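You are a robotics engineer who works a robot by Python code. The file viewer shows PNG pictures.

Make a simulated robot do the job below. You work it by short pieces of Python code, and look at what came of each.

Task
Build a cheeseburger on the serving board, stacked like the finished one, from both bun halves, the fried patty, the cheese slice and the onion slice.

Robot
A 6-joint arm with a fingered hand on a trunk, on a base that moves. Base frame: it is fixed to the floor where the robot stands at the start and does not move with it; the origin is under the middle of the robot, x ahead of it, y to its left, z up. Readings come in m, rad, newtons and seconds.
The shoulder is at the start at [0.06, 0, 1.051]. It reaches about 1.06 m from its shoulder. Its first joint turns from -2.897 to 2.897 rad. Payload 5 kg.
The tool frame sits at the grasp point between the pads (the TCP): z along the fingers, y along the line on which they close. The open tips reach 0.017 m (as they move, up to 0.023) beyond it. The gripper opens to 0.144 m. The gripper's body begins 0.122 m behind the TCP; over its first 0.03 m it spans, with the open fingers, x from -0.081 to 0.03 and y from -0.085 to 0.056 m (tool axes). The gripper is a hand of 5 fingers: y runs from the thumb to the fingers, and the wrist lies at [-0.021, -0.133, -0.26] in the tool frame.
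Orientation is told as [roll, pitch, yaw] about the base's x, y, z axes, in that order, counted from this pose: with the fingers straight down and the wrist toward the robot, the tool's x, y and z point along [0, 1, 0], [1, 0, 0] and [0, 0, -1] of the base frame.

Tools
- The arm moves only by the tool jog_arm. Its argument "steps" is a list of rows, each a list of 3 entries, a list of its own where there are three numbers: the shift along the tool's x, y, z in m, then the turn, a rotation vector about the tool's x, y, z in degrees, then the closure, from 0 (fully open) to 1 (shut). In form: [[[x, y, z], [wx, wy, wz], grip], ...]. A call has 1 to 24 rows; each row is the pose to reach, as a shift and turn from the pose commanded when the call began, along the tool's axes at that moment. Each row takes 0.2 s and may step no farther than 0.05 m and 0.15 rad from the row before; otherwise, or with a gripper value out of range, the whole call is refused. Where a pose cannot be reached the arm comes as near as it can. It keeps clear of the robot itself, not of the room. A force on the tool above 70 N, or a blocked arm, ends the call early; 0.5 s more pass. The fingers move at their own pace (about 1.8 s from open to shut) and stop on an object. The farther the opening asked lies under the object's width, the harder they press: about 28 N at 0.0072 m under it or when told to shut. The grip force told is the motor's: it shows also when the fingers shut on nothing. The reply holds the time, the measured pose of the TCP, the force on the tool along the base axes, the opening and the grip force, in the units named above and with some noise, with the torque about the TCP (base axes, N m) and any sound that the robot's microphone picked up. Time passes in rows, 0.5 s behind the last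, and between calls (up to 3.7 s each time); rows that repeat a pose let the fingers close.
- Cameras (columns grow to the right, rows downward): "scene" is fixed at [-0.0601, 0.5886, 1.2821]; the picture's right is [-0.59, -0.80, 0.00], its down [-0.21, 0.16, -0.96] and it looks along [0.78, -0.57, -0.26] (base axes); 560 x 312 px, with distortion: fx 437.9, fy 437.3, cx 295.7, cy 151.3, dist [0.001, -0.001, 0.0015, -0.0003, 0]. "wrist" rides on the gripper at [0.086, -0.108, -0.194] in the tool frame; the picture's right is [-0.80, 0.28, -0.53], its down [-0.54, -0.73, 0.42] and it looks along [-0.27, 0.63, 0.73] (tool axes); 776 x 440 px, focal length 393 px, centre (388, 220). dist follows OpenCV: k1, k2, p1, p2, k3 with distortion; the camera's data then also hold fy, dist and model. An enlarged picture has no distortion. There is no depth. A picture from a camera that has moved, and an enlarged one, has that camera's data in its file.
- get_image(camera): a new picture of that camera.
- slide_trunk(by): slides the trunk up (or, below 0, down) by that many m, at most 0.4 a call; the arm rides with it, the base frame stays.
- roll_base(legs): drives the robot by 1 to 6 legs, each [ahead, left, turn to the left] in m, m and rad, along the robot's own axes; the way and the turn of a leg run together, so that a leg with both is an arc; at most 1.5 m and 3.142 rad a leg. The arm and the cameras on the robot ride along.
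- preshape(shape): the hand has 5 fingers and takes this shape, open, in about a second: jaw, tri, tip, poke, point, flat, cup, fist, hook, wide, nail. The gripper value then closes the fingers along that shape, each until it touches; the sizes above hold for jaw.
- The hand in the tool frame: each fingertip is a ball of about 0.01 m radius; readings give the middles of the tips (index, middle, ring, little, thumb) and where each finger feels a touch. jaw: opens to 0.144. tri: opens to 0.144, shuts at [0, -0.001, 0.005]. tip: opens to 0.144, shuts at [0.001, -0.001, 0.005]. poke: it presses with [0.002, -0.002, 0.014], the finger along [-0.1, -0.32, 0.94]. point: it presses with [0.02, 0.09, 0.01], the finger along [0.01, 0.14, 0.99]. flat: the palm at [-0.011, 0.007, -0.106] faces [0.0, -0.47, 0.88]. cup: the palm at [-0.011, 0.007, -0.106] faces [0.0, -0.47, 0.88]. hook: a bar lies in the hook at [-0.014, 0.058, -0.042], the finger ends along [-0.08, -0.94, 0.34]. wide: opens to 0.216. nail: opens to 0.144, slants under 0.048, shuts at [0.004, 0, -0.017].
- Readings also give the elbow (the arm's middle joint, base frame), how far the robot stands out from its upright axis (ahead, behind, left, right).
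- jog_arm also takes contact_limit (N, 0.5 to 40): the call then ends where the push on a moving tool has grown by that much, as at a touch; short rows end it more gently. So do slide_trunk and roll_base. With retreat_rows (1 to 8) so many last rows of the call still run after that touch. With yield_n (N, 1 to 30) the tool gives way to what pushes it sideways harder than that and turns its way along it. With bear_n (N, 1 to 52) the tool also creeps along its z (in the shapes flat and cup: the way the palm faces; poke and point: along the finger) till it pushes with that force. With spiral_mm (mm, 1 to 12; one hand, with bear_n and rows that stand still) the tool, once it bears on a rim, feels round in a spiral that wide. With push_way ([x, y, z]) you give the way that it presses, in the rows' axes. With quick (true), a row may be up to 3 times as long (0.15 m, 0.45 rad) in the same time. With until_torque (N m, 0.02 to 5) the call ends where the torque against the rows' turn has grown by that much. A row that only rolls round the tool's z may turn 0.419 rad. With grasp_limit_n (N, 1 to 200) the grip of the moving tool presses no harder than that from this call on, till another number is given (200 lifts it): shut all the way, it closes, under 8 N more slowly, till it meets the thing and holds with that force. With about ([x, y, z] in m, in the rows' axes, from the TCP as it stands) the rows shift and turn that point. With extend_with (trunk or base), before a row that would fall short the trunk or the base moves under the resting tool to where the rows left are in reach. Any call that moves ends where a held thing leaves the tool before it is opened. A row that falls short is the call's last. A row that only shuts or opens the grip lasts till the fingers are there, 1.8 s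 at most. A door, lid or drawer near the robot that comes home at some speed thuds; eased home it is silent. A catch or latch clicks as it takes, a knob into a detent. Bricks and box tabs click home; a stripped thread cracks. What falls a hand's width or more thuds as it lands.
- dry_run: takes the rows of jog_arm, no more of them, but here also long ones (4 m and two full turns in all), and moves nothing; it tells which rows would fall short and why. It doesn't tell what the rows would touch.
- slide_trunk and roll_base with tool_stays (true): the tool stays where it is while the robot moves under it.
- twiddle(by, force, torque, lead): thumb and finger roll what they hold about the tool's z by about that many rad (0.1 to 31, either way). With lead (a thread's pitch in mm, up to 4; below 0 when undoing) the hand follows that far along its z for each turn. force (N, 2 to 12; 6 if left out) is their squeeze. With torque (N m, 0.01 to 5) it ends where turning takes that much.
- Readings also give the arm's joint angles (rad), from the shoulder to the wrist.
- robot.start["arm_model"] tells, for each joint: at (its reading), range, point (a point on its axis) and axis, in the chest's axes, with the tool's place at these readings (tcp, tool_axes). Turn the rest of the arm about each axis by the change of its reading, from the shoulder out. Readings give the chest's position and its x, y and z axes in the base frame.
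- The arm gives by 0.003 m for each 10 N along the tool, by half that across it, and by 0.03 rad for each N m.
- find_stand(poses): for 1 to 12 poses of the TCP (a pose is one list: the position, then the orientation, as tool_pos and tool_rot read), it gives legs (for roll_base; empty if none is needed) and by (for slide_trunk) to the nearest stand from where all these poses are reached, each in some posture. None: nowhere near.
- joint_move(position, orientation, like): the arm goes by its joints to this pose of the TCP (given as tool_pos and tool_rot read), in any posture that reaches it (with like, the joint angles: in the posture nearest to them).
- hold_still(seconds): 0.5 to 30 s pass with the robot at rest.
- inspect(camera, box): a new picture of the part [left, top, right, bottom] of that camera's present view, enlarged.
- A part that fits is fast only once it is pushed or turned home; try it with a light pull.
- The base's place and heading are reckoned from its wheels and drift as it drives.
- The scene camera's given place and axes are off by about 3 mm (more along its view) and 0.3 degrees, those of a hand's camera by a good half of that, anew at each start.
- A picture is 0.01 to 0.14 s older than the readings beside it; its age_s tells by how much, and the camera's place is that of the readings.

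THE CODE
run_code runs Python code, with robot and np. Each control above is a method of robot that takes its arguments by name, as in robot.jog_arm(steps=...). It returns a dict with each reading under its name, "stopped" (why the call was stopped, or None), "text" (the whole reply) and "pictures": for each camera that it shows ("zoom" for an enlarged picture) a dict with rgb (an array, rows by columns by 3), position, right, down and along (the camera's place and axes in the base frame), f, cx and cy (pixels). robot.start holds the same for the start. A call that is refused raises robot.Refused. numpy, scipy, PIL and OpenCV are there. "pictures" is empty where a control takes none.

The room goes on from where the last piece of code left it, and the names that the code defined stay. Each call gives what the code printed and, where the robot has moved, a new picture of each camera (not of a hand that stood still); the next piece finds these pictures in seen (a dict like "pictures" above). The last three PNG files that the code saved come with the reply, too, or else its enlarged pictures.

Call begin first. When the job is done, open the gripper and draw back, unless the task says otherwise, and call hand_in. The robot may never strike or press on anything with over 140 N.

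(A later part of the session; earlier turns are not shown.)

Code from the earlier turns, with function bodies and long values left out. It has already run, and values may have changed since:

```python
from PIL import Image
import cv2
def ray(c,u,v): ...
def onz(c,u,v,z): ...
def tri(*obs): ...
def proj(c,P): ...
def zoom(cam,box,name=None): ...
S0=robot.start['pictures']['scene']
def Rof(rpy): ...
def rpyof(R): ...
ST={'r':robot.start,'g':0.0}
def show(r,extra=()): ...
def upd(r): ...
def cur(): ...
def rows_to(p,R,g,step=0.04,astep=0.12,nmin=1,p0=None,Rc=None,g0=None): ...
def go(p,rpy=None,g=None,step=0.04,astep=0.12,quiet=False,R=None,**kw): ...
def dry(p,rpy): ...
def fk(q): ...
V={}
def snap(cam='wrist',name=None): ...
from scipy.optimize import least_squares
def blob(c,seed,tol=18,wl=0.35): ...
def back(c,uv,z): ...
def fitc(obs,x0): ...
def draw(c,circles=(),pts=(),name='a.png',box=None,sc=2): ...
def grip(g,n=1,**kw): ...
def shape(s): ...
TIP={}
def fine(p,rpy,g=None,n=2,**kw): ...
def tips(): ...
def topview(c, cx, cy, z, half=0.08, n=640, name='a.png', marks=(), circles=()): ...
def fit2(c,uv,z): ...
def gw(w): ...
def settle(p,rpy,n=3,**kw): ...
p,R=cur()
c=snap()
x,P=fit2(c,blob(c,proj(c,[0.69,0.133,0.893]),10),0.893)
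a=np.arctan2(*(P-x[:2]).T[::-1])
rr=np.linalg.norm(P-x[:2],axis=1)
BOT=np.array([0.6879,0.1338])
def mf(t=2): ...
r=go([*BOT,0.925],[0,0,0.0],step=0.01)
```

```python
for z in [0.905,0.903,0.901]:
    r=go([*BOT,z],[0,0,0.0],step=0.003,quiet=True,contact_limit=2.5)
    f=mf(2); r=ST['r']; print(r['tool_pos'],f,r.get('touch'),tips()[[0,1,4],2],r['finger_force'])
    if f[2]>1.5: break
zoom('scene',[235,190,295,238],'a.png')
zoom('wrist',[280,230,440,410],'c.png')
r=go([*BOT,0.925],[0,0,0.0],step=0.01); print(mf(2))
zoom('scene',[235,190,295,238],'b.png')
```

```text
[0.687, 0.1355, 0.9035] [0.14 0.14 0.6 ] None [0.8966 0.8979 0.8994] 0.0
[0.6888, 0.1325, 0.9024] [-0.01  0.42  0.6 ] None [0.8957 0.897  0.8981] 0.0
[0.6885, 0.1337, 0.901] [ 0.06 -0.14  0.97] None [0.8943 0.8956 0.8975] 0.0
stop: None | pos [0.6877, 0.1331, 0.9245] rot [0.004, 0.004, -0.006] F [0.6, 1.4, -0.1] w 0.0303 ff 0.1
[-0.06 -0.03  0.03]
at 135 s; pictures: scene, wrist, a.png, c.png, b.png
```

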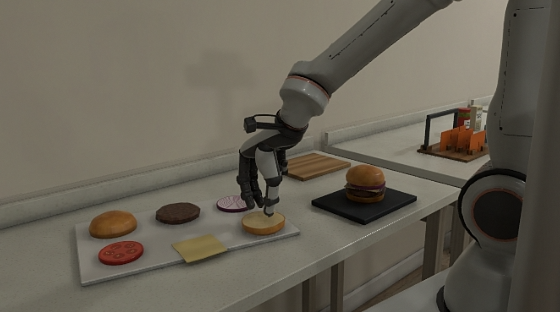

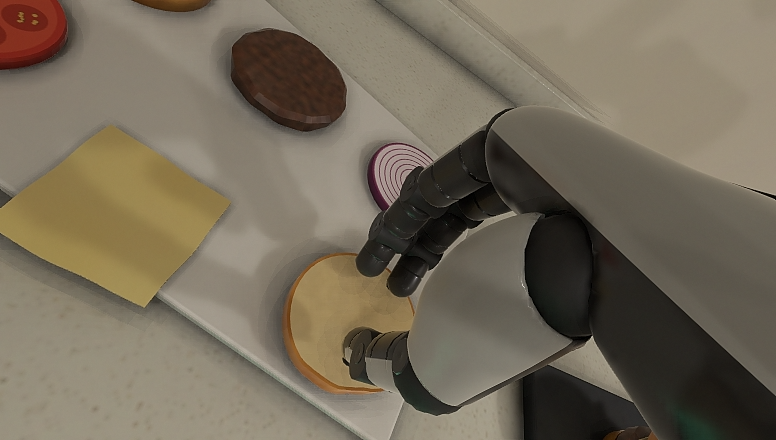

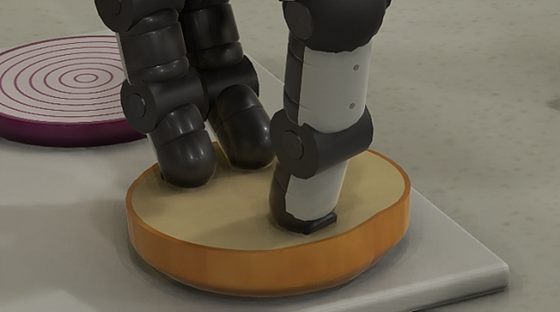

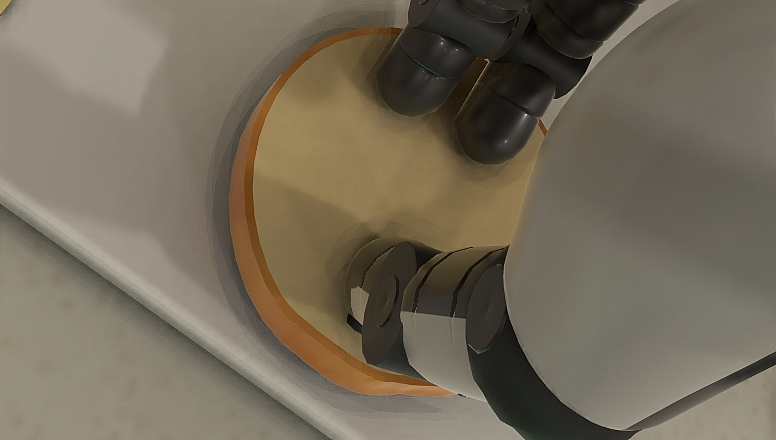

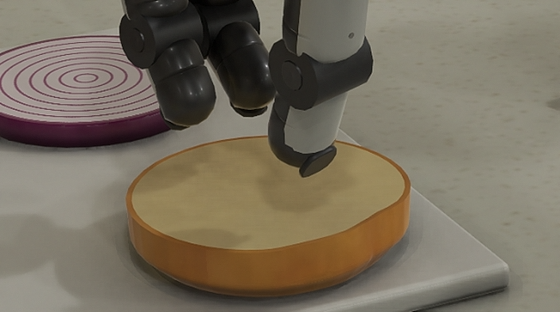

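```python
import time
r=go([0.74,0.12,1.04],[0,0,0.0],step=0.03)
def sheet(ims,name,cols=4):
    h,w=ims[0].shape[:2]; rows=int(np.ceil(len(ims)/cols))
    S=np.zeros((h*rows,w*cols,3),np.uint8)
    for i,m in enumerate(ims): S[i//cols*h:(i//cols+1)*h,i%cols*w:(i%cols+1)*w]=m
    Image.fromarray(S).save(name)
ims=[]
for s in ['cup','hook','jaw']:
    r=shape(s); print(s); TIP[s]=[]
    for g in [0,0.3,0.5,0.7]:
        r=grip(g,grasp_limit_n=10); TIP[s].append((g,r['gripper_width'],np.array(r['fingertips'])))
        print(g,r['gripper_width'],r['finger_force'],r['fingertips'])
        ims.append(zoom('scene',[200,55,330,175])['rgb'][:,110:450])
sheet(ims,'a.png')
```

```text
stop: None | pos [0.7401, 0.119, 1.041] rot [-0.003, 0.001, 0.004] F [0.8, -0.6, 0.1] w 0.0303 ff 0.0
cup
0 0.0593 0.1 [[0.0279, 0.1409, -0.0411], [-0.013, 0.1557, -0.0336], [-0.0533, 0.1429, -0.0399], [-0.0918, 0.1086, -0.058], [0.0774, 0.0577, -0.0487]]
0.3 0.0427 0.1 [[0.0254, 0.1288, -0.0266], [-0.0132, 0.1431, -0.0189], [-0.0519, 0.1317, -0.0265], [-0.0891, 0.0998, -0.0456], [0.0774, 0.0577, -0.0487]]
0.5 0.029 0.1 [[0.024, 0.1183, -0.0177], [-0.0135, 0.1334, -0.0106], [-0.0523, 0.1222, -0.0185], [-0.0866, 0.0898, -0.0372], [0.0708, 0.0614, -0.0511]]
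0.7 0.0185 0.0 [[0.0224, 0.1082, -0.0098], [-0.013, 0.1185, -0.0011], [-0.0511, 0.1078, -0.0087], [-0.0839, 0.0815, -0.0312], [0.0777, 0.0574, -0.0498]]
hook
0 0.04 0.1 [[0.0125, 0.047, -0.0235], [-0.0146, 0.0518, -0.0154], [-0.0401, 0.0445, -0.0218], [-0.0658, 0.0309, -0.042], [0.0699, 0.0697, -0.0601]]
0.3 0.028 0.1 [[0.0108, 0.0275, -0.0365], [-0.0139, 0.0294, -0.028], [-0.0391, 0.0233, -0.0348], [-0.0642, 0.0134, -0.0541], [0.0673, 0.0698, -0.0592]]
0.5 0.0221 9.6 [[0.0104, 0.0178, -0.045], [-0.0142, 0.0188, -0.0377], [-0.0388, 0.0139, -0.0436], [-0.0633, 0.008, -0.0615], [0.0561, 0.075, -0.0613]]
0.7 0.0155 9.8 [[0.0105, 0.0051, -0.0566], [-0.0134, 0.0066, -0.0507], [-0.0378, 0.0037, -0.0572], [-0.0631, 0.0074, -0.0628], [0.0549, 0.0751, -0.0617]]
jaw
0 0.1379 0.0 [[0.0098, 0.0761, 0.0049], [-0.015, 0.0824, 0.0044], [-0.0388, 0.0831, 0.0003], [-0.0611, 0.0802, -0.025], [-0.0004, -0.0828, 0.0034]]
0.3 0.0996 0.1 [[0.0084, 0.0611, 0.0061], [-0.0157, 0.061, 0.0047], [-0.0389, 0.0609, 0.0012], [-0.0597, 0.0638, -0.0182], [0.0002, -0.0608, 0.0039]]
0.5 0.0722 0.1 [[0.0091, 0.0458, 0.0055], [-0.0164, 0.046, 0.006], [-0.0383, 0.0469, 0.0009], [-0.0608, 0.0509, -0.0169], [-0.0006, -0.0473, 0.0049]]
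0.7 0.0442 0.0 [[0.0094, 0.0313, 0.006], [-0.0164, 0.0307, 0.0054], [-0.0396, 0.0321, 0.0006], [-0.0615, 0.0357, -0.0168], [-0.0002, -0.0327, 0.0042]]
at 156 s; pictures: scene, wrist, a.png
```

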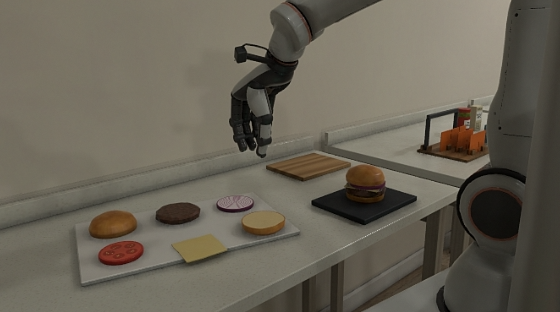

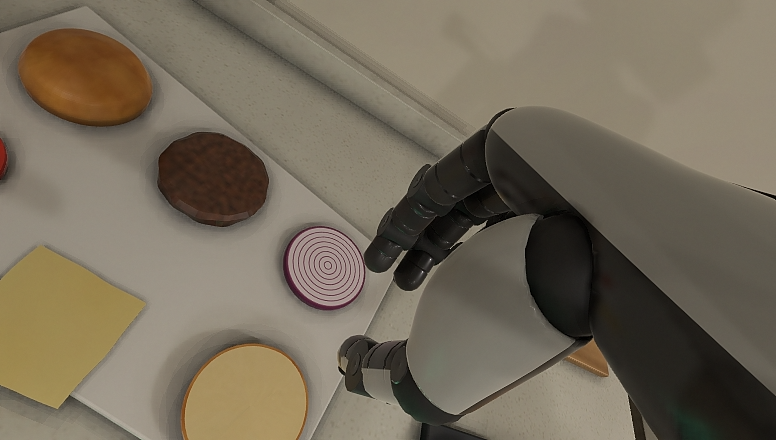

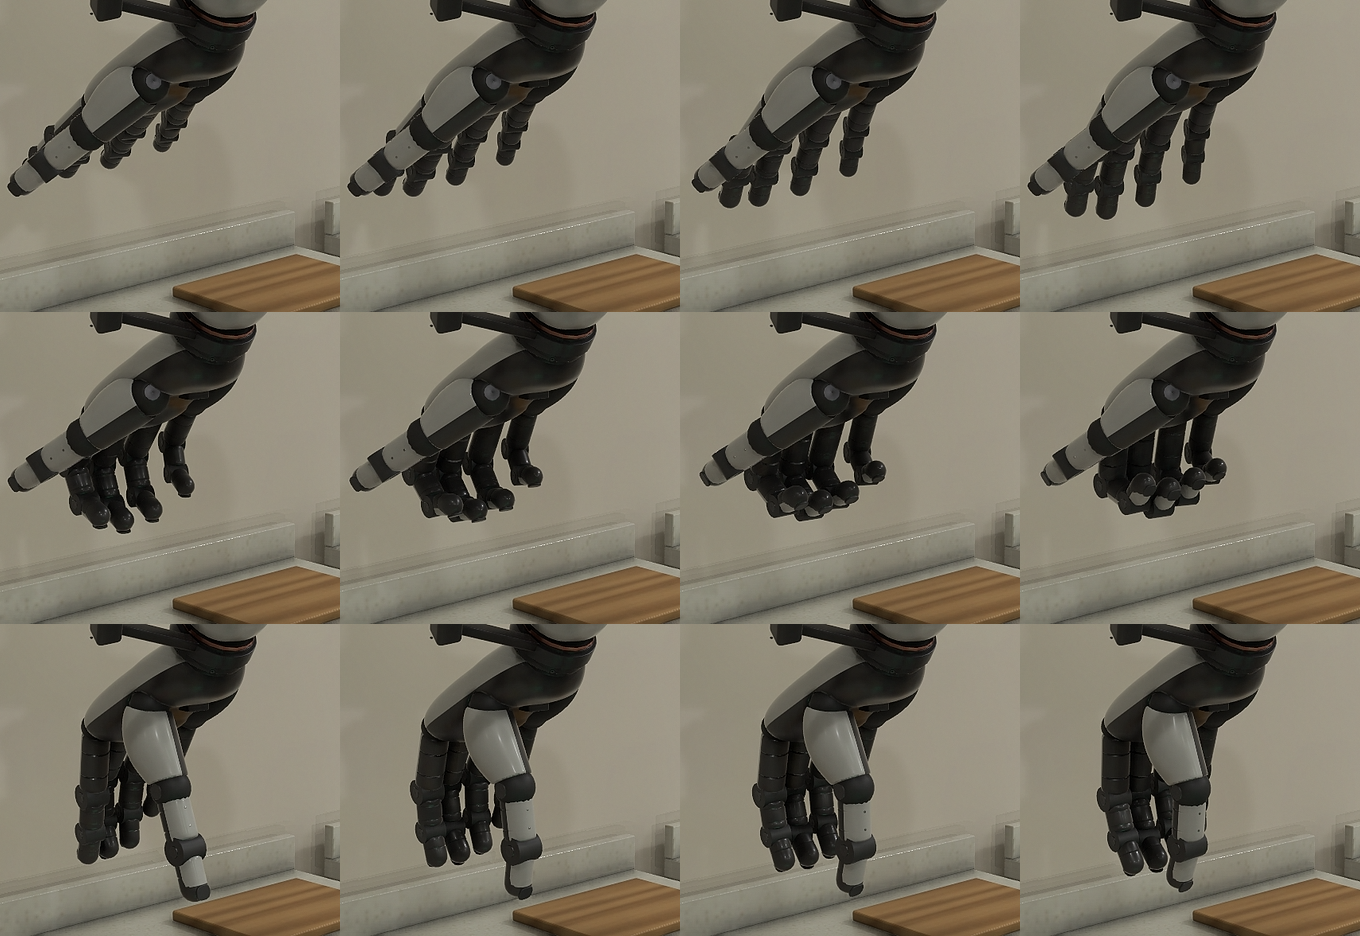

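```python
import shutil,os
print(shutil.which('gcc'),shutil.which('cc'),os.cpu_count())
r=shape('tri')
dry([0.72,0.25,1.08],[0,0,1.15])
r=fine([0.72,0.25,1.08],[0,0,1.15]); print(r['joint angles'])
def sideview(c,half=0.09,n=360,zc=-0.04,xp=0.0):
    p,R=cur(); s=2*half/n
    yy=half-(np.arange(n)+.5)*s; zz=zc-half+(np.arange(n)+.5)*s
    P=np.stack([np.full((n,n),xp),yy[None,:]+0*zz[:,None],zz[:,None]+0*yy[None,:]],-1).reshape(-1,3)@R.T+p
    uv=proj(c,P).reshape(n,n,2).astype(np.float32)
    im=cv2.remap(c['rgb'],uv[...,0],uv[...,1],cv2.INTER_CUBIC)
    im=np.clip(255*(im/255.)**0.6,0,255).astype(np.uint8).copy()
    for t in np.array(ST['r']['fingertips'])[[0,4]]:
        cv2.circle(im,(int((half-t[1])/s),int((t[2]-zc+half)/s)),int(0.01/s),(0,255,0),1)
    return im
def szoom(P,h=45,w=None):
    u,v=proj(S0,P); w=w or h*1.2
    return zoom('scene',[max(0,u-w),max(0,v-h),min(560,u+w),min(312,v+h)])
ims=[]
for s,ws in [('tri',[0.10,0.07,0.045,0.02]),('nail',[0.06,0.046,0.025,0.005])]:
    shape(s)
    for w in ws:
        r=grip(gw(w),grasp_limit_n=10); p,R=cur()
        ims.append(sideview(szoom(p+[0,0,0.04],48)))
sheet(ims,'a.png')
```

```text
None None 2
every row is in reach
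fingertips at the last pose, as now bent (base frame): [[0.742, 0.331, 1.075], [0.766, 0.32, 1.074], [0.749, 0.227, 1.155], [0.763, 0.22, 1.161], [0.687, 0.181, 1.076]]
stop: None | pos [0.7205, 0.2498, 1.0812] rot [-0.001, -0.001, 1.146] F [0.1, 0.7, -0.4] w 0.1376 ff 0.0
[-0.25, 0.07, 0.0, 1.74, 0.29, 1.15, -1.463]
at 174 s; pictures: scene, wrist, a.png
```

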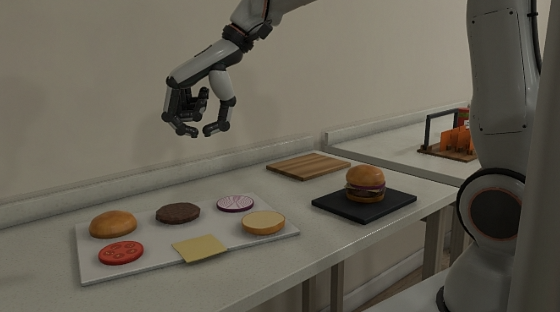

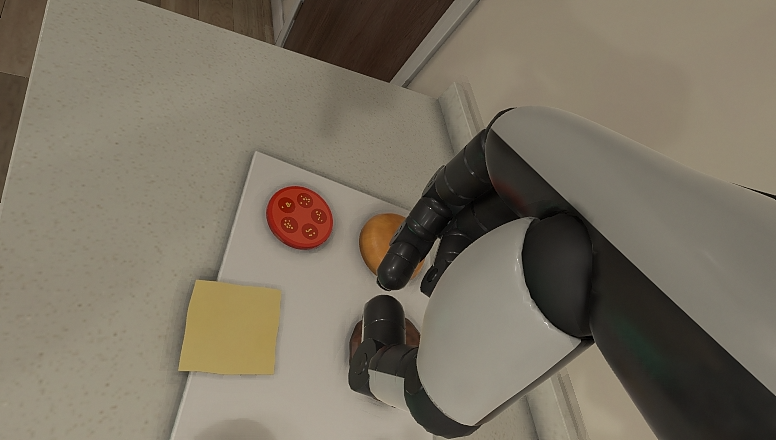

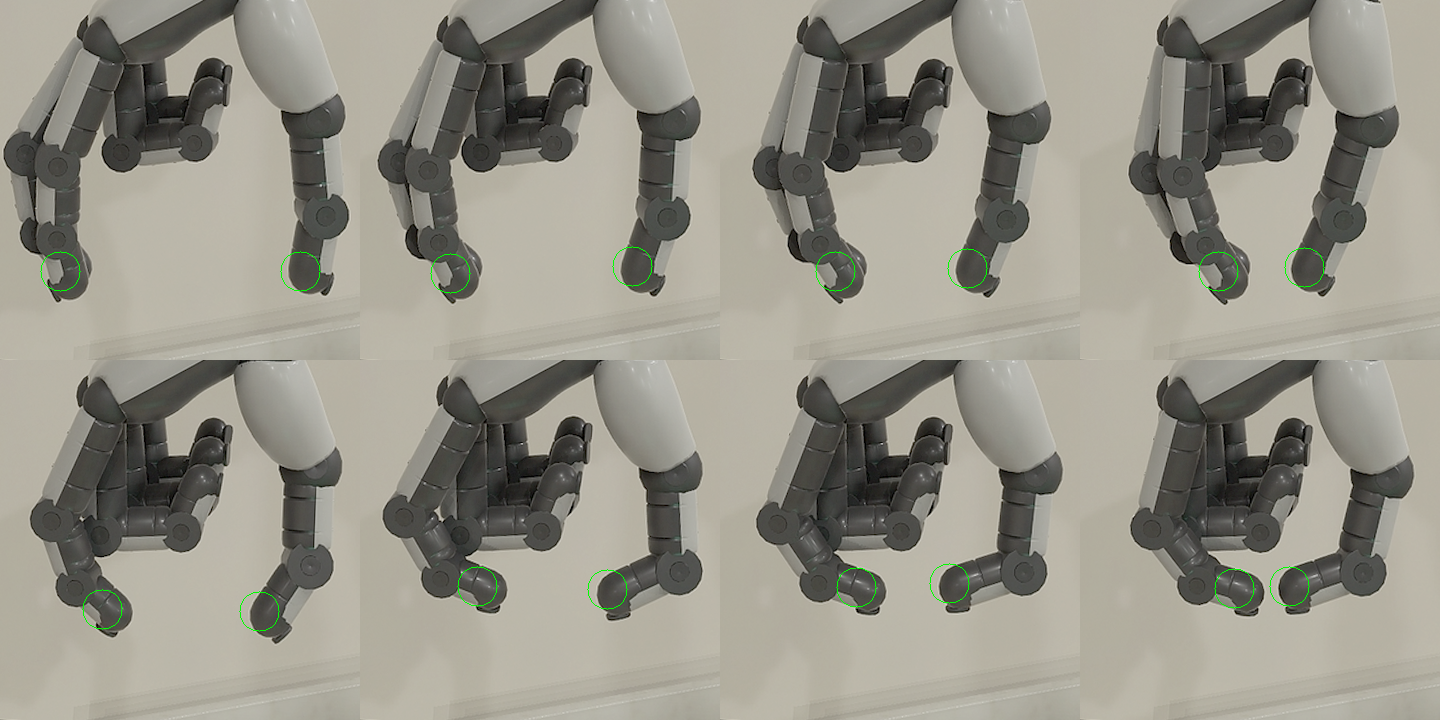

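```python
src=r'''
import numpy as np, scipy.sparse as sp
from scipy.spatial import Delaunay
from scipy.spatial.transform import Rotation as Rot
def mesh(prof,nr=6):
    pts=[(0,0)]
    for k in range(1,nr+1):
        for j in range(6*k): a=2*np.pi*j/(6*k)+np.pi/2; pts.append((k/nr*np.cos(a),k/nr*np.sin(a)))
    pts=np.array(pts); T=np.sort(Delaunay(pts+np.random.RandomState(0).randn(*pts.shape)*1e-6).simplices,1); n=len(pts)
    X=np.concatenate([np.c_[pts*r,np.full(n,z)] for r,z in prof]); tets=[]
    for l in range(len(prof)-1):
        a,b,c=(T+l*n).T; A,B,C=(T+(l+1)*n).T
        tets+= [np.c_[a,b,c,C],np.c_[a,b,B,C],np.c_[a,A,B,C]]
    tets=np.concatenate(tets)
    F=np.sort(np.concatenate([tets[:,i] for i in ([0,1,2],[0,1,3],[0,2,3],[1,2,3])]),1)
    u,c=np.unique(F,axis=0,return_counts=True)
    return X,tets,u[c==1],n
BOTP=[(0.038,0),(0.0472,0.007),(0.0475,0.014),(0.0475,0.0215)]
def caps(w,shape='tri'):
    # tool frame capsules (tip centre, joint, radius)
    t=(0.10-w)/0.08; sf=np.radians(15+20*t); st=np.radians(12+16*t); out=[]
    xs={'tri':[(0.012,0),(-0.012,0)],'tip':[(0,0)],'jaw':[(0.009,0),(-0.016,0),(-0.039,-0.005)]}[shape]
    for x,dz in xs:
        a=np.array([x,w/2+0.009,0.0075+dz]); out.append((a,a+0.03*np.array([0,np.sin(sf),-np.cos(sf)]),0.009))
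    a=np.array([0,-w/2-0.0105,0.0045]); out.append((a,a+0.03*np.array([0,-np.sin(st),-np.cos(st)]),0.0102))
    return out
R0=np.array([[0,1,0],[1,0,0],[0,0,-1.]]).T
def run(keys,E=3000,rho=220,mu=0.8,mut=0.4,prof=BOTP,shape='tri',ground=None,dt=4e-4,nu=0.2,ns=8,damp=12):
    X,tets,F,n=mesh(prof); N=len(X)
    Dm=(X[tets[:,1:]]-X[tets[:,:1]]); V=np.abs(np.linalg.det(Dm))/6; B=np.linalg.inv(Dm) # F^T = B@Ds
    G=np.concatenate([-B.sum(2,keepdims=True),B],2); M=len(tets)
    D=sp.csr_matrix((G.transpose(1,0,2).ravel(),(np.repeat(np.arange(3*M),4),np.tile(tets.ravel(),3))),shape=(3*M,N))
    Dt=(D.T@sp.diags(np.tile(V,3))).tocsr()
    m=np.bincount(tets.ravel(),np.repeat(V/4,4))*rho; mi=np.maximum(m,m.mean())[:,None]
    lm=E/2/(1+nu); la=E*nu/(1+nu)/(1-2*nu)+lm
    bc=np.array([[4,1,1],[1,4,1],[1,1,4],[2,2,2]])/6.
    sv=np.unique(F)
    S=sp.vstack([sp.csr_matrix((np.tile(b,len(F)),(np.repeat(np.arange(len(F)),3),F.ravel())),shape=(len(F),N)) for b in bc]+[sp.eye(N).tocsr()[sv]]).tocsr(); St=S.T.tocsr()
    x=X.copy(); v=0*x; K=np.array([k for k in keys],float); T=K[-1,0]
    nc=len(caps(0.1,shape)); U=np.zeros((nc,S.shape[0],3)); Ug=np.zeros((N,2)); kc=60.; kg=60.; prev=None; log=[]; smax=np.zeros(M)
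    def cr(a,b): return np.stack([a[:,1]*b[:,2]-a[:,2]*b[:,1],a[:,2]*b[:,0]-a[:,0]*b[:,2],a[:,0]*b[:,1]-a[:,1]*b[:,0]],1)
    steps=int(T/dt); ts=np.arange(steps+1)*dt; KK=np.stack([np.interp(ts,K[:,0],K[:,j]) for j in range(1,K.shape[1])],1)
    Rs=Rot.from_euler('xyz',KK[:,3:6]).as_matrix()@R0; P0=S@x; act=None
    for it in range(steps+1):
        Fm=(D@x).reshape(3,M,3); c0=cr(Fm[1],Fm[2]);c1=cr(Fm[2],Fm[0]);c2=cr(Fm[0],Fm[1]); J=(c0*Fm[0]).sum(1)
        s=(la*(J-1)-lm-4*E*np.maximum(0.4-J,0))[:,None]
        f=-(Dt@(lm*Fm+s*np.stack([c0,c1,c2])).reshape(3*M,3)); f[:,2]-=m*9.81
        k=KK[it]; cs=[(k[:3]+Rs[it]@a,k[:3]+Rs[it]@b,r) for a,b,r in caps(k[6],shape)]
        if prev is None: prev=cs
        P=S@x; dP=P-P0; P0=P; fs=np.zeros_like(P); ft=[]
        if it%10==0: act=[np.where(np.linalg.norm(P-(a+b)/2,axis=1)<0.032)[0] for a,b,r in cs]
        for j,((a,b,r),(a0,b0,_)) in enumerate(zip(cs,prev)):
            i=act[j]
            if len(i)==0: ft.append(np.zeros(3)); continue
            ab=b-a; q=P[i]-a; t=np.clip(q@ab/(ab@ab),0,1)[:,None]; d=q-t*ab; L=np.sqrt((d*d).sum(1))[:,None]+1e-9; nn=d/L
            fn=kc*np.maximum(r-L,0); om=np.cross(b0-a0,ab)/(ab@ab)
            u=U[j,i]+dP[i]-(a-a0)-q@np.array([[0,om[2],-om[1]],[-om[2],0,om[0]],[om[1],-om[0],0]]); u-=nn*(u*nn).sum(1)[:,None]
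            u*=np.minimum(1,mu*fn/(kc*np.sqrt((u*u).sum(1))[:,None]+1e-12)); U[j,i]=u
            ff=fn*nn-kc*u; fs[i]+=ff; ft.append(ff.sum(0))
        prev=cs; f+=St@fs
        gz=0 if ground is None else ground(x)
        fn=kg*np.maximum(gz-x[:,2],0)[:,None]; Ug+=v[:,:2]*dt; Ug*=np.minimum(1,mut*fn/(kg*np.sqrt((Ug*Ug).sum(1))[:,None]+1e-12))
        f[:,2:]+=fn; f[:,:2]-=kg*Ug
        v+=dt*(f/mi-damp*v); x+=dt*v
        if it%(steps//ns)==0 or np.any(np.abs(K[1:,0]-it*dt)<dt/2):
            log.append(dict(t=it*dt,x=x.copy(),cs=cs,ft=np.array(ft),g=fn.sum(),J=J.min()))
    return dict(log=log,W=m.sum()*9.81,F=F,n=n)
'''
open('fem.py','w').write(src)
import importlib,sys
sys.path.insert(0,os.getcwd()); import fem; importlib.reload(fem)
t=time.time()
# key: t,x,y,z,roll,pitch,yaw,w ; z=TCP height above tray
o1=fem.run([(0,0,0,0.04,0,0,0,0.03),(0.3,0,0,0.0344,0,0,0,0.03),(0.5,0,0,0.0344,0,0,0,0.03),(0.7,0,0,0.0304,0,0,0,0.03),(0.9,0,0,0.0304,0,0,0,0.03)],ns=1)
print(time.time()-t,o1['W'])
for l in o1['log']: print(round(l['t'],2),l['ft'][:,2],l['ft'][:,2].sum(),l['J'])
```

```text
7.067579030990601 0.3060493829960545
0.0 [0. 0. 0.] 0.0 0.9999999999999984
0.3 [-0.1493 -0.1501 -0.0646] -0.36411220562889424 0.7674710993875917
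0.5 [-0.1484 -0.15   -0.0656] -0.363968519927195 0.7666481018735348
0.7 [-0.4069 -0.4091 -0.3195] -1.1355275892149597 0.4677683847410157
0.9 [-0.4071 -0.4074 -0.3208] -1.1353809840725924 0.46814716632582226
at 174 s; pictures: none, as the robot has not moved
```

```python
def plot(outs,name='a.png',sc=1500,labels=None,view=(0,2),last=7):
    rows=[]
    for oi,o in enumerate(outs):
        ims=[]
        for l in o['log'][-last:]:
            im=np.full((170,210,3),255,np.uint8); f=lambda p:(int(105+p[view[0]]*sc),int(150-p[view[1]]*sc))
            cv2.line(im,(0,150),(210,150),(150,150,150),1)
            for tr in o['F']: cv2.fillPoly(im,[np.array([f(p) for p in l['x'][tr]])],(245,215,160))
            X0=o['log'][0]['x']; oth=1 if view[0]==0 else 0
            for tr in o['F']:
                if np.abs(X0[tr][:,oth]).min()<0.002: cv2.polylines(im,[np.array([f(p) for p in l['x'][tr]])],True,(190,110,30),1)
            for a,b,r in l['cs']: cv2.circle(im,f(a),int(r*sc),(0,0,0),1); cv2.line(im,f(a),f(b),(0,0,0),1)
            cv2.putText(im,'%s t%.1f g%.2f'%(labels[oi] if labels else '',l['t'],l['g']),(2,10),0,.36,(0,0,200),1)
            cv2.putText(im,'N%.2f J%.2f'%(np.linalg.norm(l['ft'][-1]),l['J']),(2,166),0,.36,(0,0,200),1)
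            ims.append(im)
        while len(ims)<last: ims.append(ims[0]*0+255)
        rows.append(np.concatenate(ims,1))
    Image.fromarray(np.concatenate(rows,0)).save(name)
def std(w,z0,pitch=0,roll=0,lift=(0.0065,0.0155,0.025,0.04),x=0,y=0):
    k=[(0,x,y,z0,roll,pitch,0,0.10),(0.45,x,y,z0,roll,pitch,0,w)]
    t=0.45; zp=0
    for h in lift: t+=max(0.15,(h-zp)/0.06); zp=h; k.append((t,x,y,z0+h,roll,pitch,0,w))
    k.append((t+0.25,)+k[-1][1:]); return k
t=time.time()
outs=[];lab=[]
for rho,mu in [(220,0.6),(220,1.0),(150,0.6)]:
    outs.append(fem.run(std(0.070,0.0186),E=2600,rho=rho,mu=mu,ns=1)); lab.append('r%d m%.1f'%(rho,mu))
print(time.time()-t)
plot(outs,labels=lab)
```

```text
15.23156452178955
at 174 s; pictures: a.png
```

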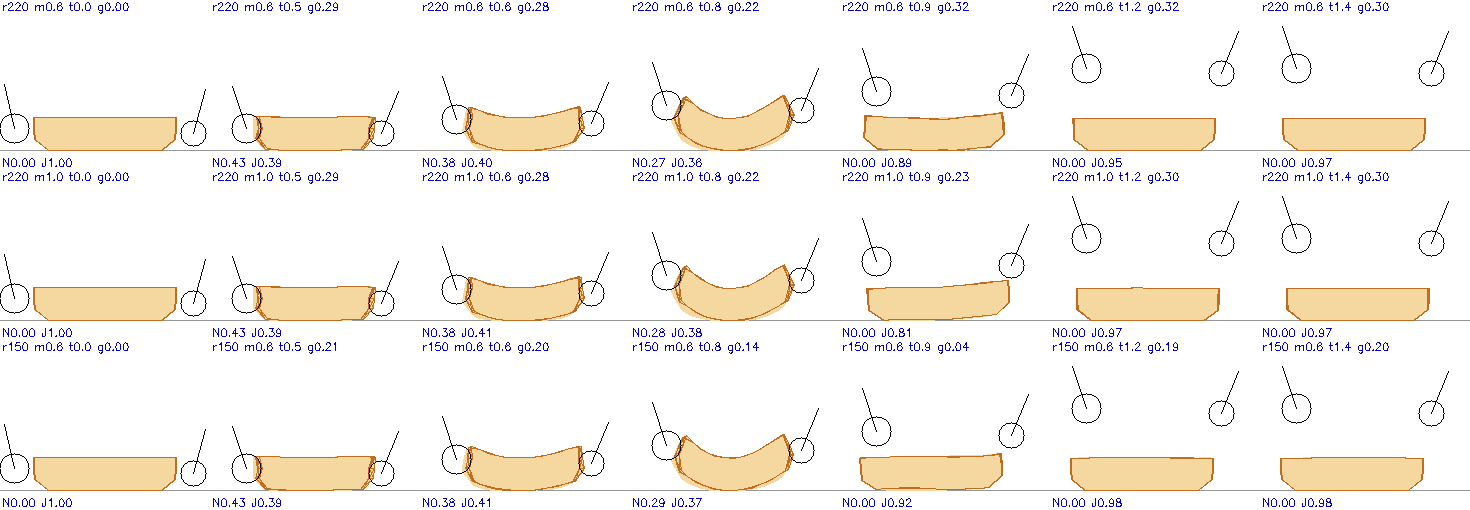

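```python
from multiprocessing import Pool
def _r(a): return fem.run(a[0],**a[1])
import concurrent.futures as cf
def many(jobs,name='a.png',**kw):
    t=time.time(); outs=[]
    for lab,k,o in jobs:
        oo=dict(E=2600,rho=250,mu=0.7,ns=1); oo.update(o); outs.append(fem.run(k,**oo))
    plot(outs,name,labels=[j[0] for j in jobs],**kw); print(time.time()-t); return outs
def low(w,pitch,roll=0,shape='tri'):
    R=Rof([roll,pitch,0]); z=[(R@a)[2]-r-0.0008 for a,b,r in fem.caps(w,shape)]
    return -min(z[:-1]),-z[-1]   # TCP height for fingers / thumb touching z=0
print(low(0.08,0),low(0.08,-0.025),low(0.08,-0.1),low(0.08,0.05))
edgeT=lambda x:np.where(x[:,0]>-0.03,0,-0.007)
edgeF=lambda x:np.where(x[:,0]<0.03,0,-0.007)
corner=lambda x:np.where(np.abs(x[:,0])<0.03+x[:,1],0,-0.007)
outs=many([('low',std(0.070,low(.08,-0.02)[0],-0.02),{}),
 ('thumbdown',std(0.070,low(.08,-0.09)[0],-0.09),dict(ground=edgeT)),
 ('fingdown',std(0.070,low(.08,0.05)[1],0.05),dict(ground=edgeF)),
 ('corner',std(0.070,low(.08,-0.02)[0]-0.007,-0.02),dict(ground=corner)),
 ('corner60',std(0.060,low(.08,-0.02)[0]-0.007,-0.02),dict(ground=corner)),
 ('low55',std(0.055,low(.08,-0.02)[0],-0.02),{}),
 ('jaw',std(0.070,low(.08,-0.02)[0],-0.02,y=0.008),dict(shape='jaw')),
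 ])
```

```text
(np.float64(0.0173), np.float64(0.015500000000000002)) (np.float64(0.016072783972246863), np.float64(0.016760962316933633)) (np.float64(0.012370693823890612), np.float64(0.020519106284415937)) (np.float64(0.019739606247225486), np.float64(0.012970428123608093))
35.17592191696167
at 174 s; pictures: a.png
```

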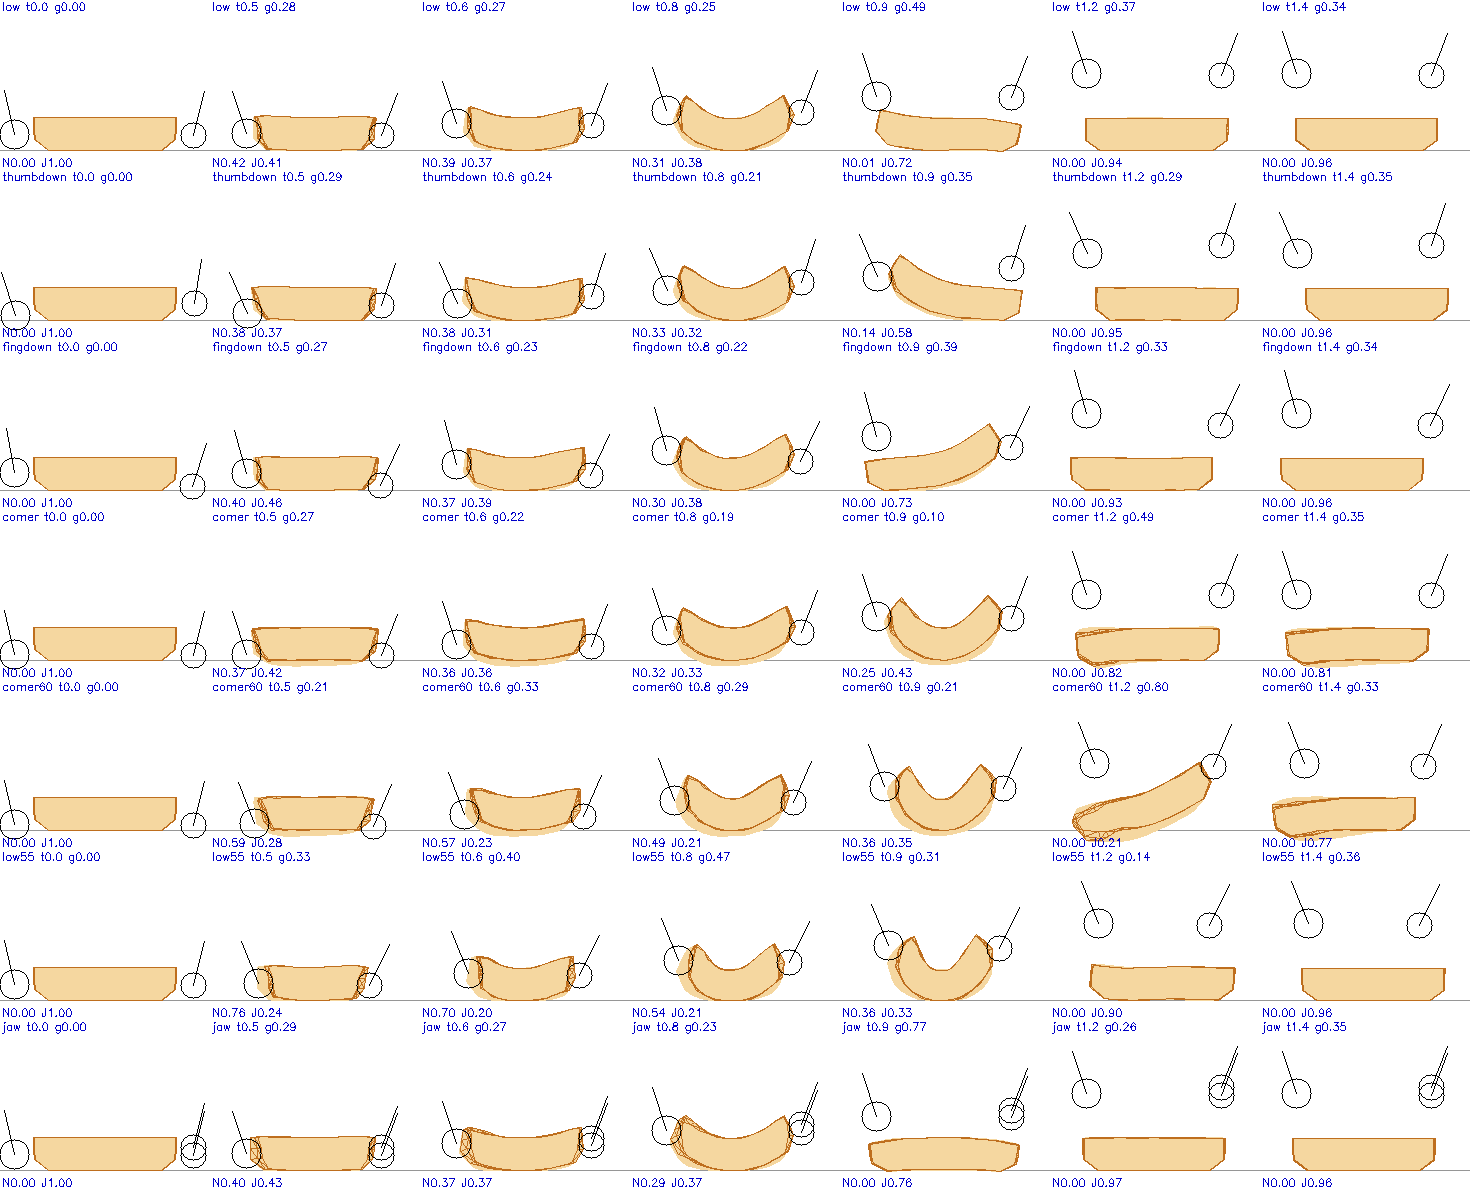

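```python
def key(t,th,fi,roll=0):
    # thumb and finger ball centres (x,z)
    th=np.array(th,float);fi=np.array(fi,float); d=fi-th; L=np.linalg.norm(d); dy=np.sqrt(L*L-0.003**2); w=dy-0.0195
    pitch=-np.arctan2(d[1],d[0])-np.arctan2(0.003,dy)
    R=Rof([0,pitch,0]); p=np.array([th[0],0,th[1]])-R@np.array([0,-w/2-0.0105,0.0045])
    return (t,*p,roll,pitch,0,w)
def lifted(k,hs=(0.015,0.035,0.07),v=0.08):
    k=list(k); b=k[-1]; t=b[0]; zp=0
    for h in hs: t+=(h-zp)/v; zp=h; k.append((t,b[1],b[2],b[3]+h)+tuple(b[4:]))
    k.append((t+0.3,)+k[-1][1:]); return k
jobs=[]
jobs.append(('fUnder',lifted([key(0,(0.005,0.033),(0.058,0.0098)),key(0.2,(0.005,0.026),(0.056,0.0098)),key(0.6,(0.005,0.026),(0.036,0.0098))]),{}))
jobs.append(('fUnder2',lifted([key(0,(-0.008,0.033),(0.058,0.0098)),key(0.2,(-0.008,0.025),(0.056,0.0098)),key(0.7,(-0.004,0.025),(0.032,0.0098))]),{}))
jobs.append(('tUnder',lifted([key(0,(-0.06,0.011),(-0.005,0.032)),key(0.2,(-0.058,0.011),(-0.005,0.024)),key(0.6,(-0.038,0.011),(-0.005,0.024))]),{}))
jobs.append(('tUnderEdge',lifted([key(0,(-0.06,0.004),(-0.005,0.032)),key(0.2,(-0.058,0.004),(-0.005,0.025)),key(0.4,(-0.043,0.004),(-0.005,0.025)),key(0.6,(-0.038,0.018),(-0.005,0.025))]),dict(ground=edgeT)))
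jobs.append(('top',lifted([key(0,(-0.035,0.033),(0.035,0.032)),key(0.2,(-0.035,0.021),(0.035,0.02)),key(0.6,(-0.018,0.021),(0.018,0.02))]),{}))
jobs.append(('taco',lifted([key(0,(-0.06,0.011),(0.06,0.01)),key(0.4,(-0.045,0.011),(0.045,0.01)),key(0.8,(-0.025,0.02),(0.025,0.019))]),{}))
jobs.append(('flat40',lifted([key(0,(-0.06,0.011),(0.06,0.01)),key(0.4,(-0.045,0.011),(0.045,0.01)),key(0.8,(-0.025,0.011),(0.025,0.01))]),{}))
outs=many(jobs)
```

```text
40.667670488357544
at 174 s; pictures: a.png
```

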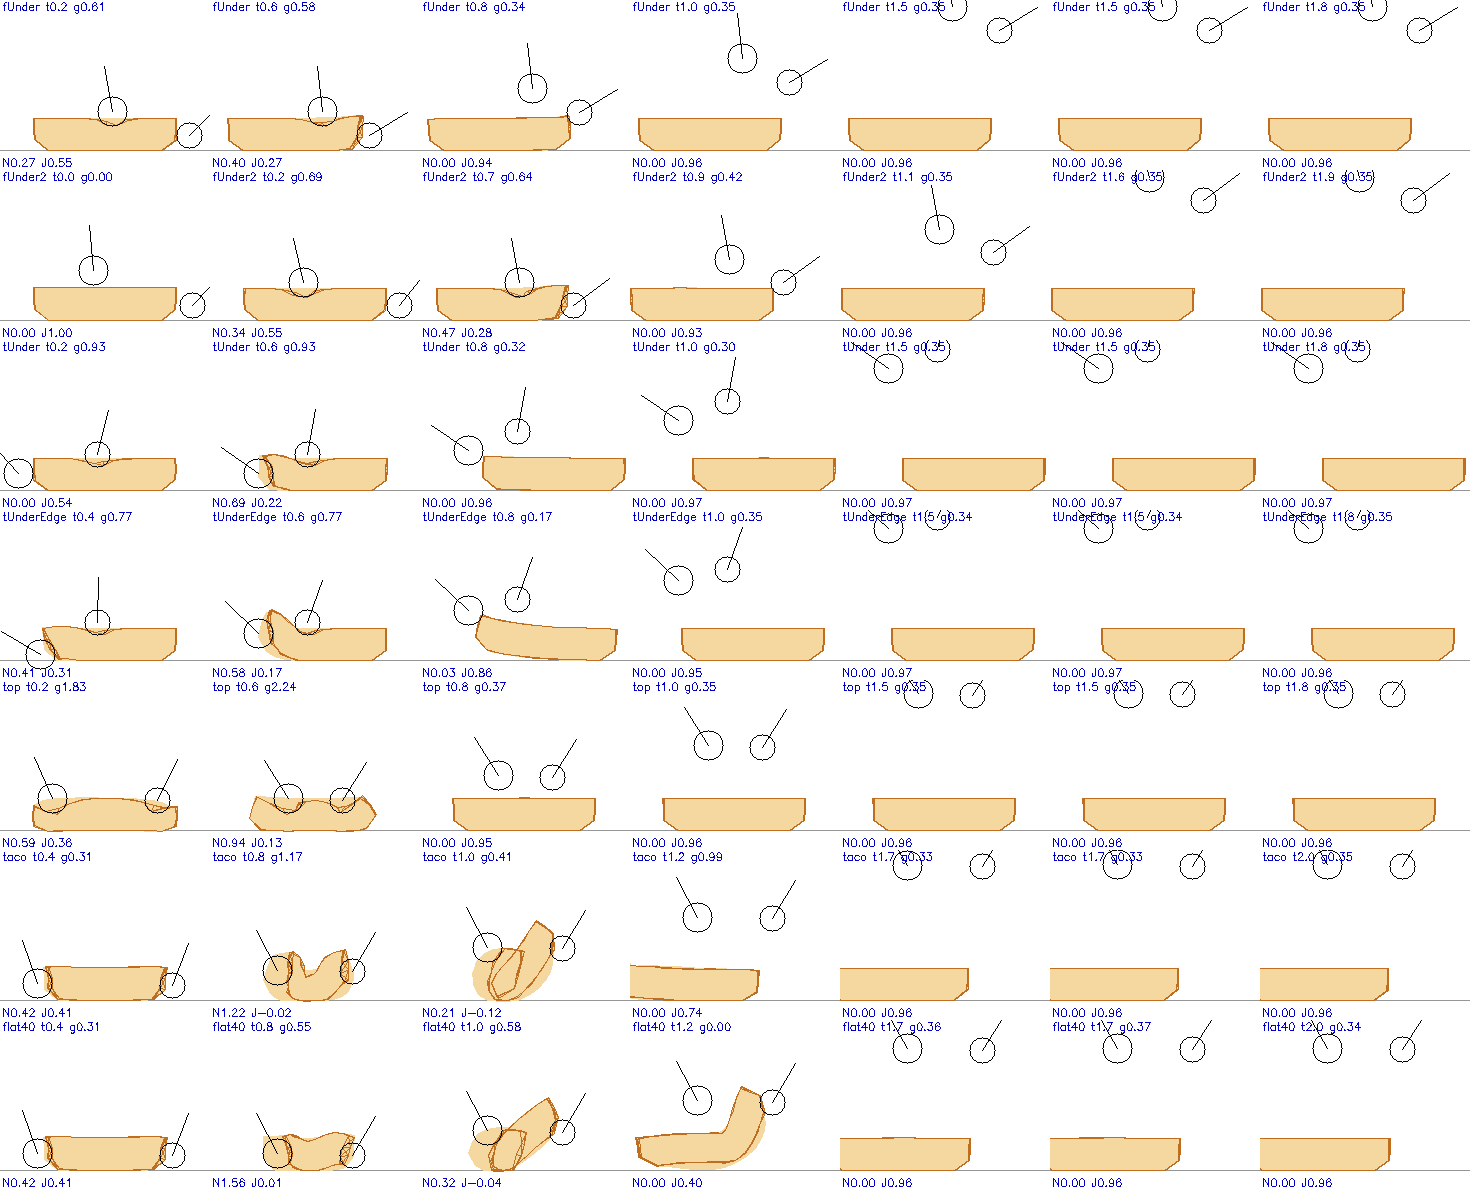

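```python
z1=zoom('scene',[80,200,146,245],'a.png'); z2=zoom('scene',[148,193,208,232],'b.png')
V['stop']=z1; V['spat']=z2
Image.fromarray(cv2.resize(V['t2']['rgb'][70:290,150:360],None,fx=3.5,fy=3.5,interpolation=cv2.INTER_CUBIC)).save('c.png')
def maskof(c,seed,fn):
    hsv=cv2.cvtColor(cv2.GaussianBlur(c['rgb'],(3,3),0),cv2.COLOR_RGB2HSV).astype(int)
    m=fn(hsv).astype(np.uint8); m=cv2.morphologyEx(m,cv2.MORPH_OPEN,np.ones((3,3),np.uint8))
    n,l=cv2.connectedComponents(m); m=(l==l[int(seed[1]),int(seed[0])]).astype(np.uint8)
    cs,_=cv2.findContours(m,cv2.RETR_EXTERNAL,cv2.CHAIN_APPROX_NONE); return max(cs,key=len)[:,0,:].astype(float)
def fitsil(obs,prof,x0,zb=0.8706,fix=None):
    # convex solid of revolution, fit by support functions
    A=np.linspace(0,2*np.pi,48,endpoint=False); Dn=np.c_[np.cos(A),np.sin(A)]; t=np.linspace(0,2*np.pi,72,endpoint=False)
    def pts(x,off=(0,0)):
        return np.concatenate([np.c_[x[0]+off[0]+r*np.cos(t),x[1]+off[1]+r*np.sin(t),np.full(72,zb+z)] for r,z in prof(x[2:len(x0)])])
    def res(x):
        o=[]
        for c,uv,sc in obs:
            P=pts(x,x[-2:] if sc else (0,0)); dist=np.linalg.norm(P.mean(0)-c['position'])
            o.append(((proj(c,P)@Dn.T).max(0)-(uv@Dn.T).max(0)-0.5)*dist/c['f'])
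        return np.concatenate(o+[x[-2:]*0.01])
    s=least_squares(res,[*x0,0,0],loss='soft_l1',f_scale=0.0007,x_scale=0.01); return s.x,np.std(s.fun)
sat=lambda h:h[...,1]>110
dome=lambda p:[(p[0]-0.002,0),(p[0],0.003)]+[(p[0]*np.cos(a),p[2]+(p[1]-p[2])*np.sin(a)) for a in np.linspace(0,np.pi/2,10)]
ob=[(V['t2'],maskof(V['t2'],(215,130),sat),0),(z1,maskof(z1,(280,150),sat),1)]
c=snap(); 
print(fitsil(ob,dome,[0.865,0.395,0.048,0.033,0.01]))
dark=lambda h:(h[...,1]>70)&(h[...,2]<120)
cyl=lambda p:[(p[0]-0.003,0),(p[0],0.004),(p[0],p[1]-0.004),(p[0]-0.004,p[1])]
ob=[(V[k],maskof(V[k],proj(V[k],[0.853,0.256,0.885]),dark),0) for k in ['t2','t3','t4','t7','t8']]+[(z2,maskof(z2,(280,150),dark),1)]
print(fitsil(ob,cyl,[0.853,0.256,0.048,0.016]))
```

```text
(array([ 0.8747,  0.3978,  0.0481,  0.038 ,  0.011 , -0.0028, -0.0086]), np.float64(0.0005500970158730549))
(array([ 0.8583,  0.2613,  0.0508,  0.0158, -0.0015, -0.0113]), np.float64(0.0009717728710125043))
at 174 s; pictures: a.png, b.png, c.png
```

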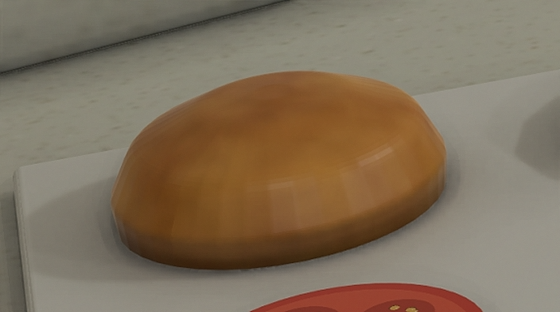

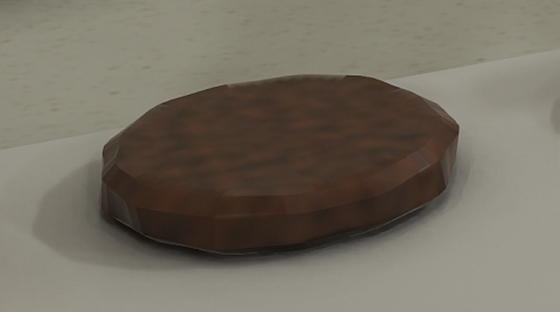

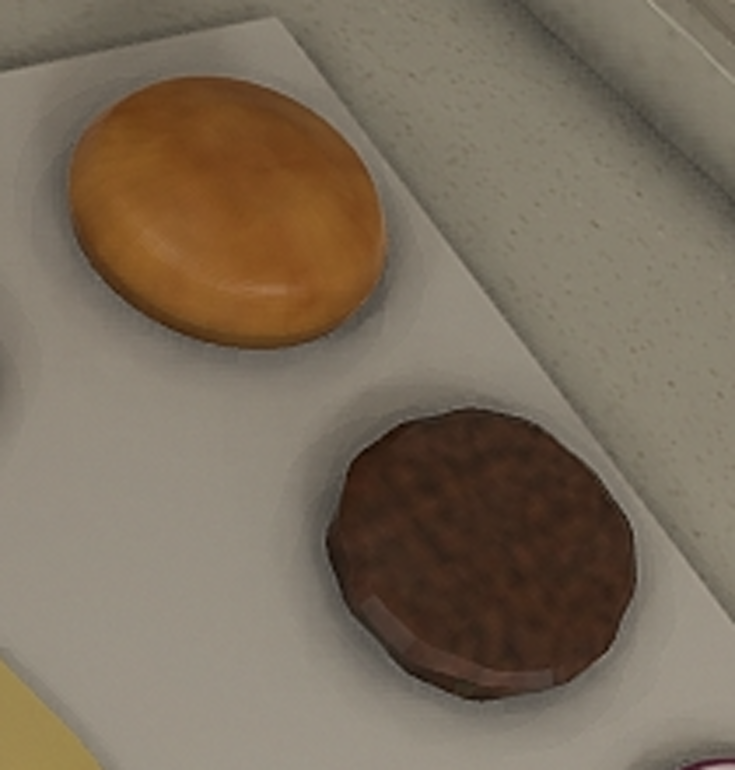

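```python
TOPP=[(0.045,0),(0.048,0.009),(0.045,0.019),(0.036,0.029),(0.02,0.036)]
z0=low(.08,-0.02)[0]
jobs=[('top70',std(0.070,z0,-0.02),dict(prof=TOPP,dt=3e-4)),('top60',std(0.060,z0,-0.02),dict(prof=TOPP,dt=3e-4)),('top50',std(0.050,z0,-0.02),dict(prof=TOPP,dt=3e-4)),
      ('top65m1',std(0.065,z0,-0.02),dict(prof=TOPP,dt=3e-4,mu=1.0,rho=200))]
outs=many(jobs)
def rollup(w,amax,sgn=1):
    k=[(0,0,0,z0,0,-0.02,0,0.10),(0.45,0,0,z0,0,-0.02,0,w)]
    for i,a in enumerate([amax/3,2*amax/3,amax]):
        y=-0.04+0.04*np.cos(a)-z0*np.sin(a); z=0.04*np.sin(a)+z0*np.cos(a)+0.004*a
        k.append((0.45+0.3*(i+1),0,y,z,a,-0.02,0,w))
    return lifted(k,(0.02,0.04))
jobs=[('roll60',rollup(0.072,1.05),{}),('roll80',rollup(0.072,1.4),{}),('roll60m1',rollup(0.072,1.05),dict(mu=1.0,rho=200))]
outs2=many(jobs,'b.png',view=(1,2),sc=1000)
```

```text
31.576887845993042
20.35501790046692
at 174 s; pictures: a.png, b.png
```

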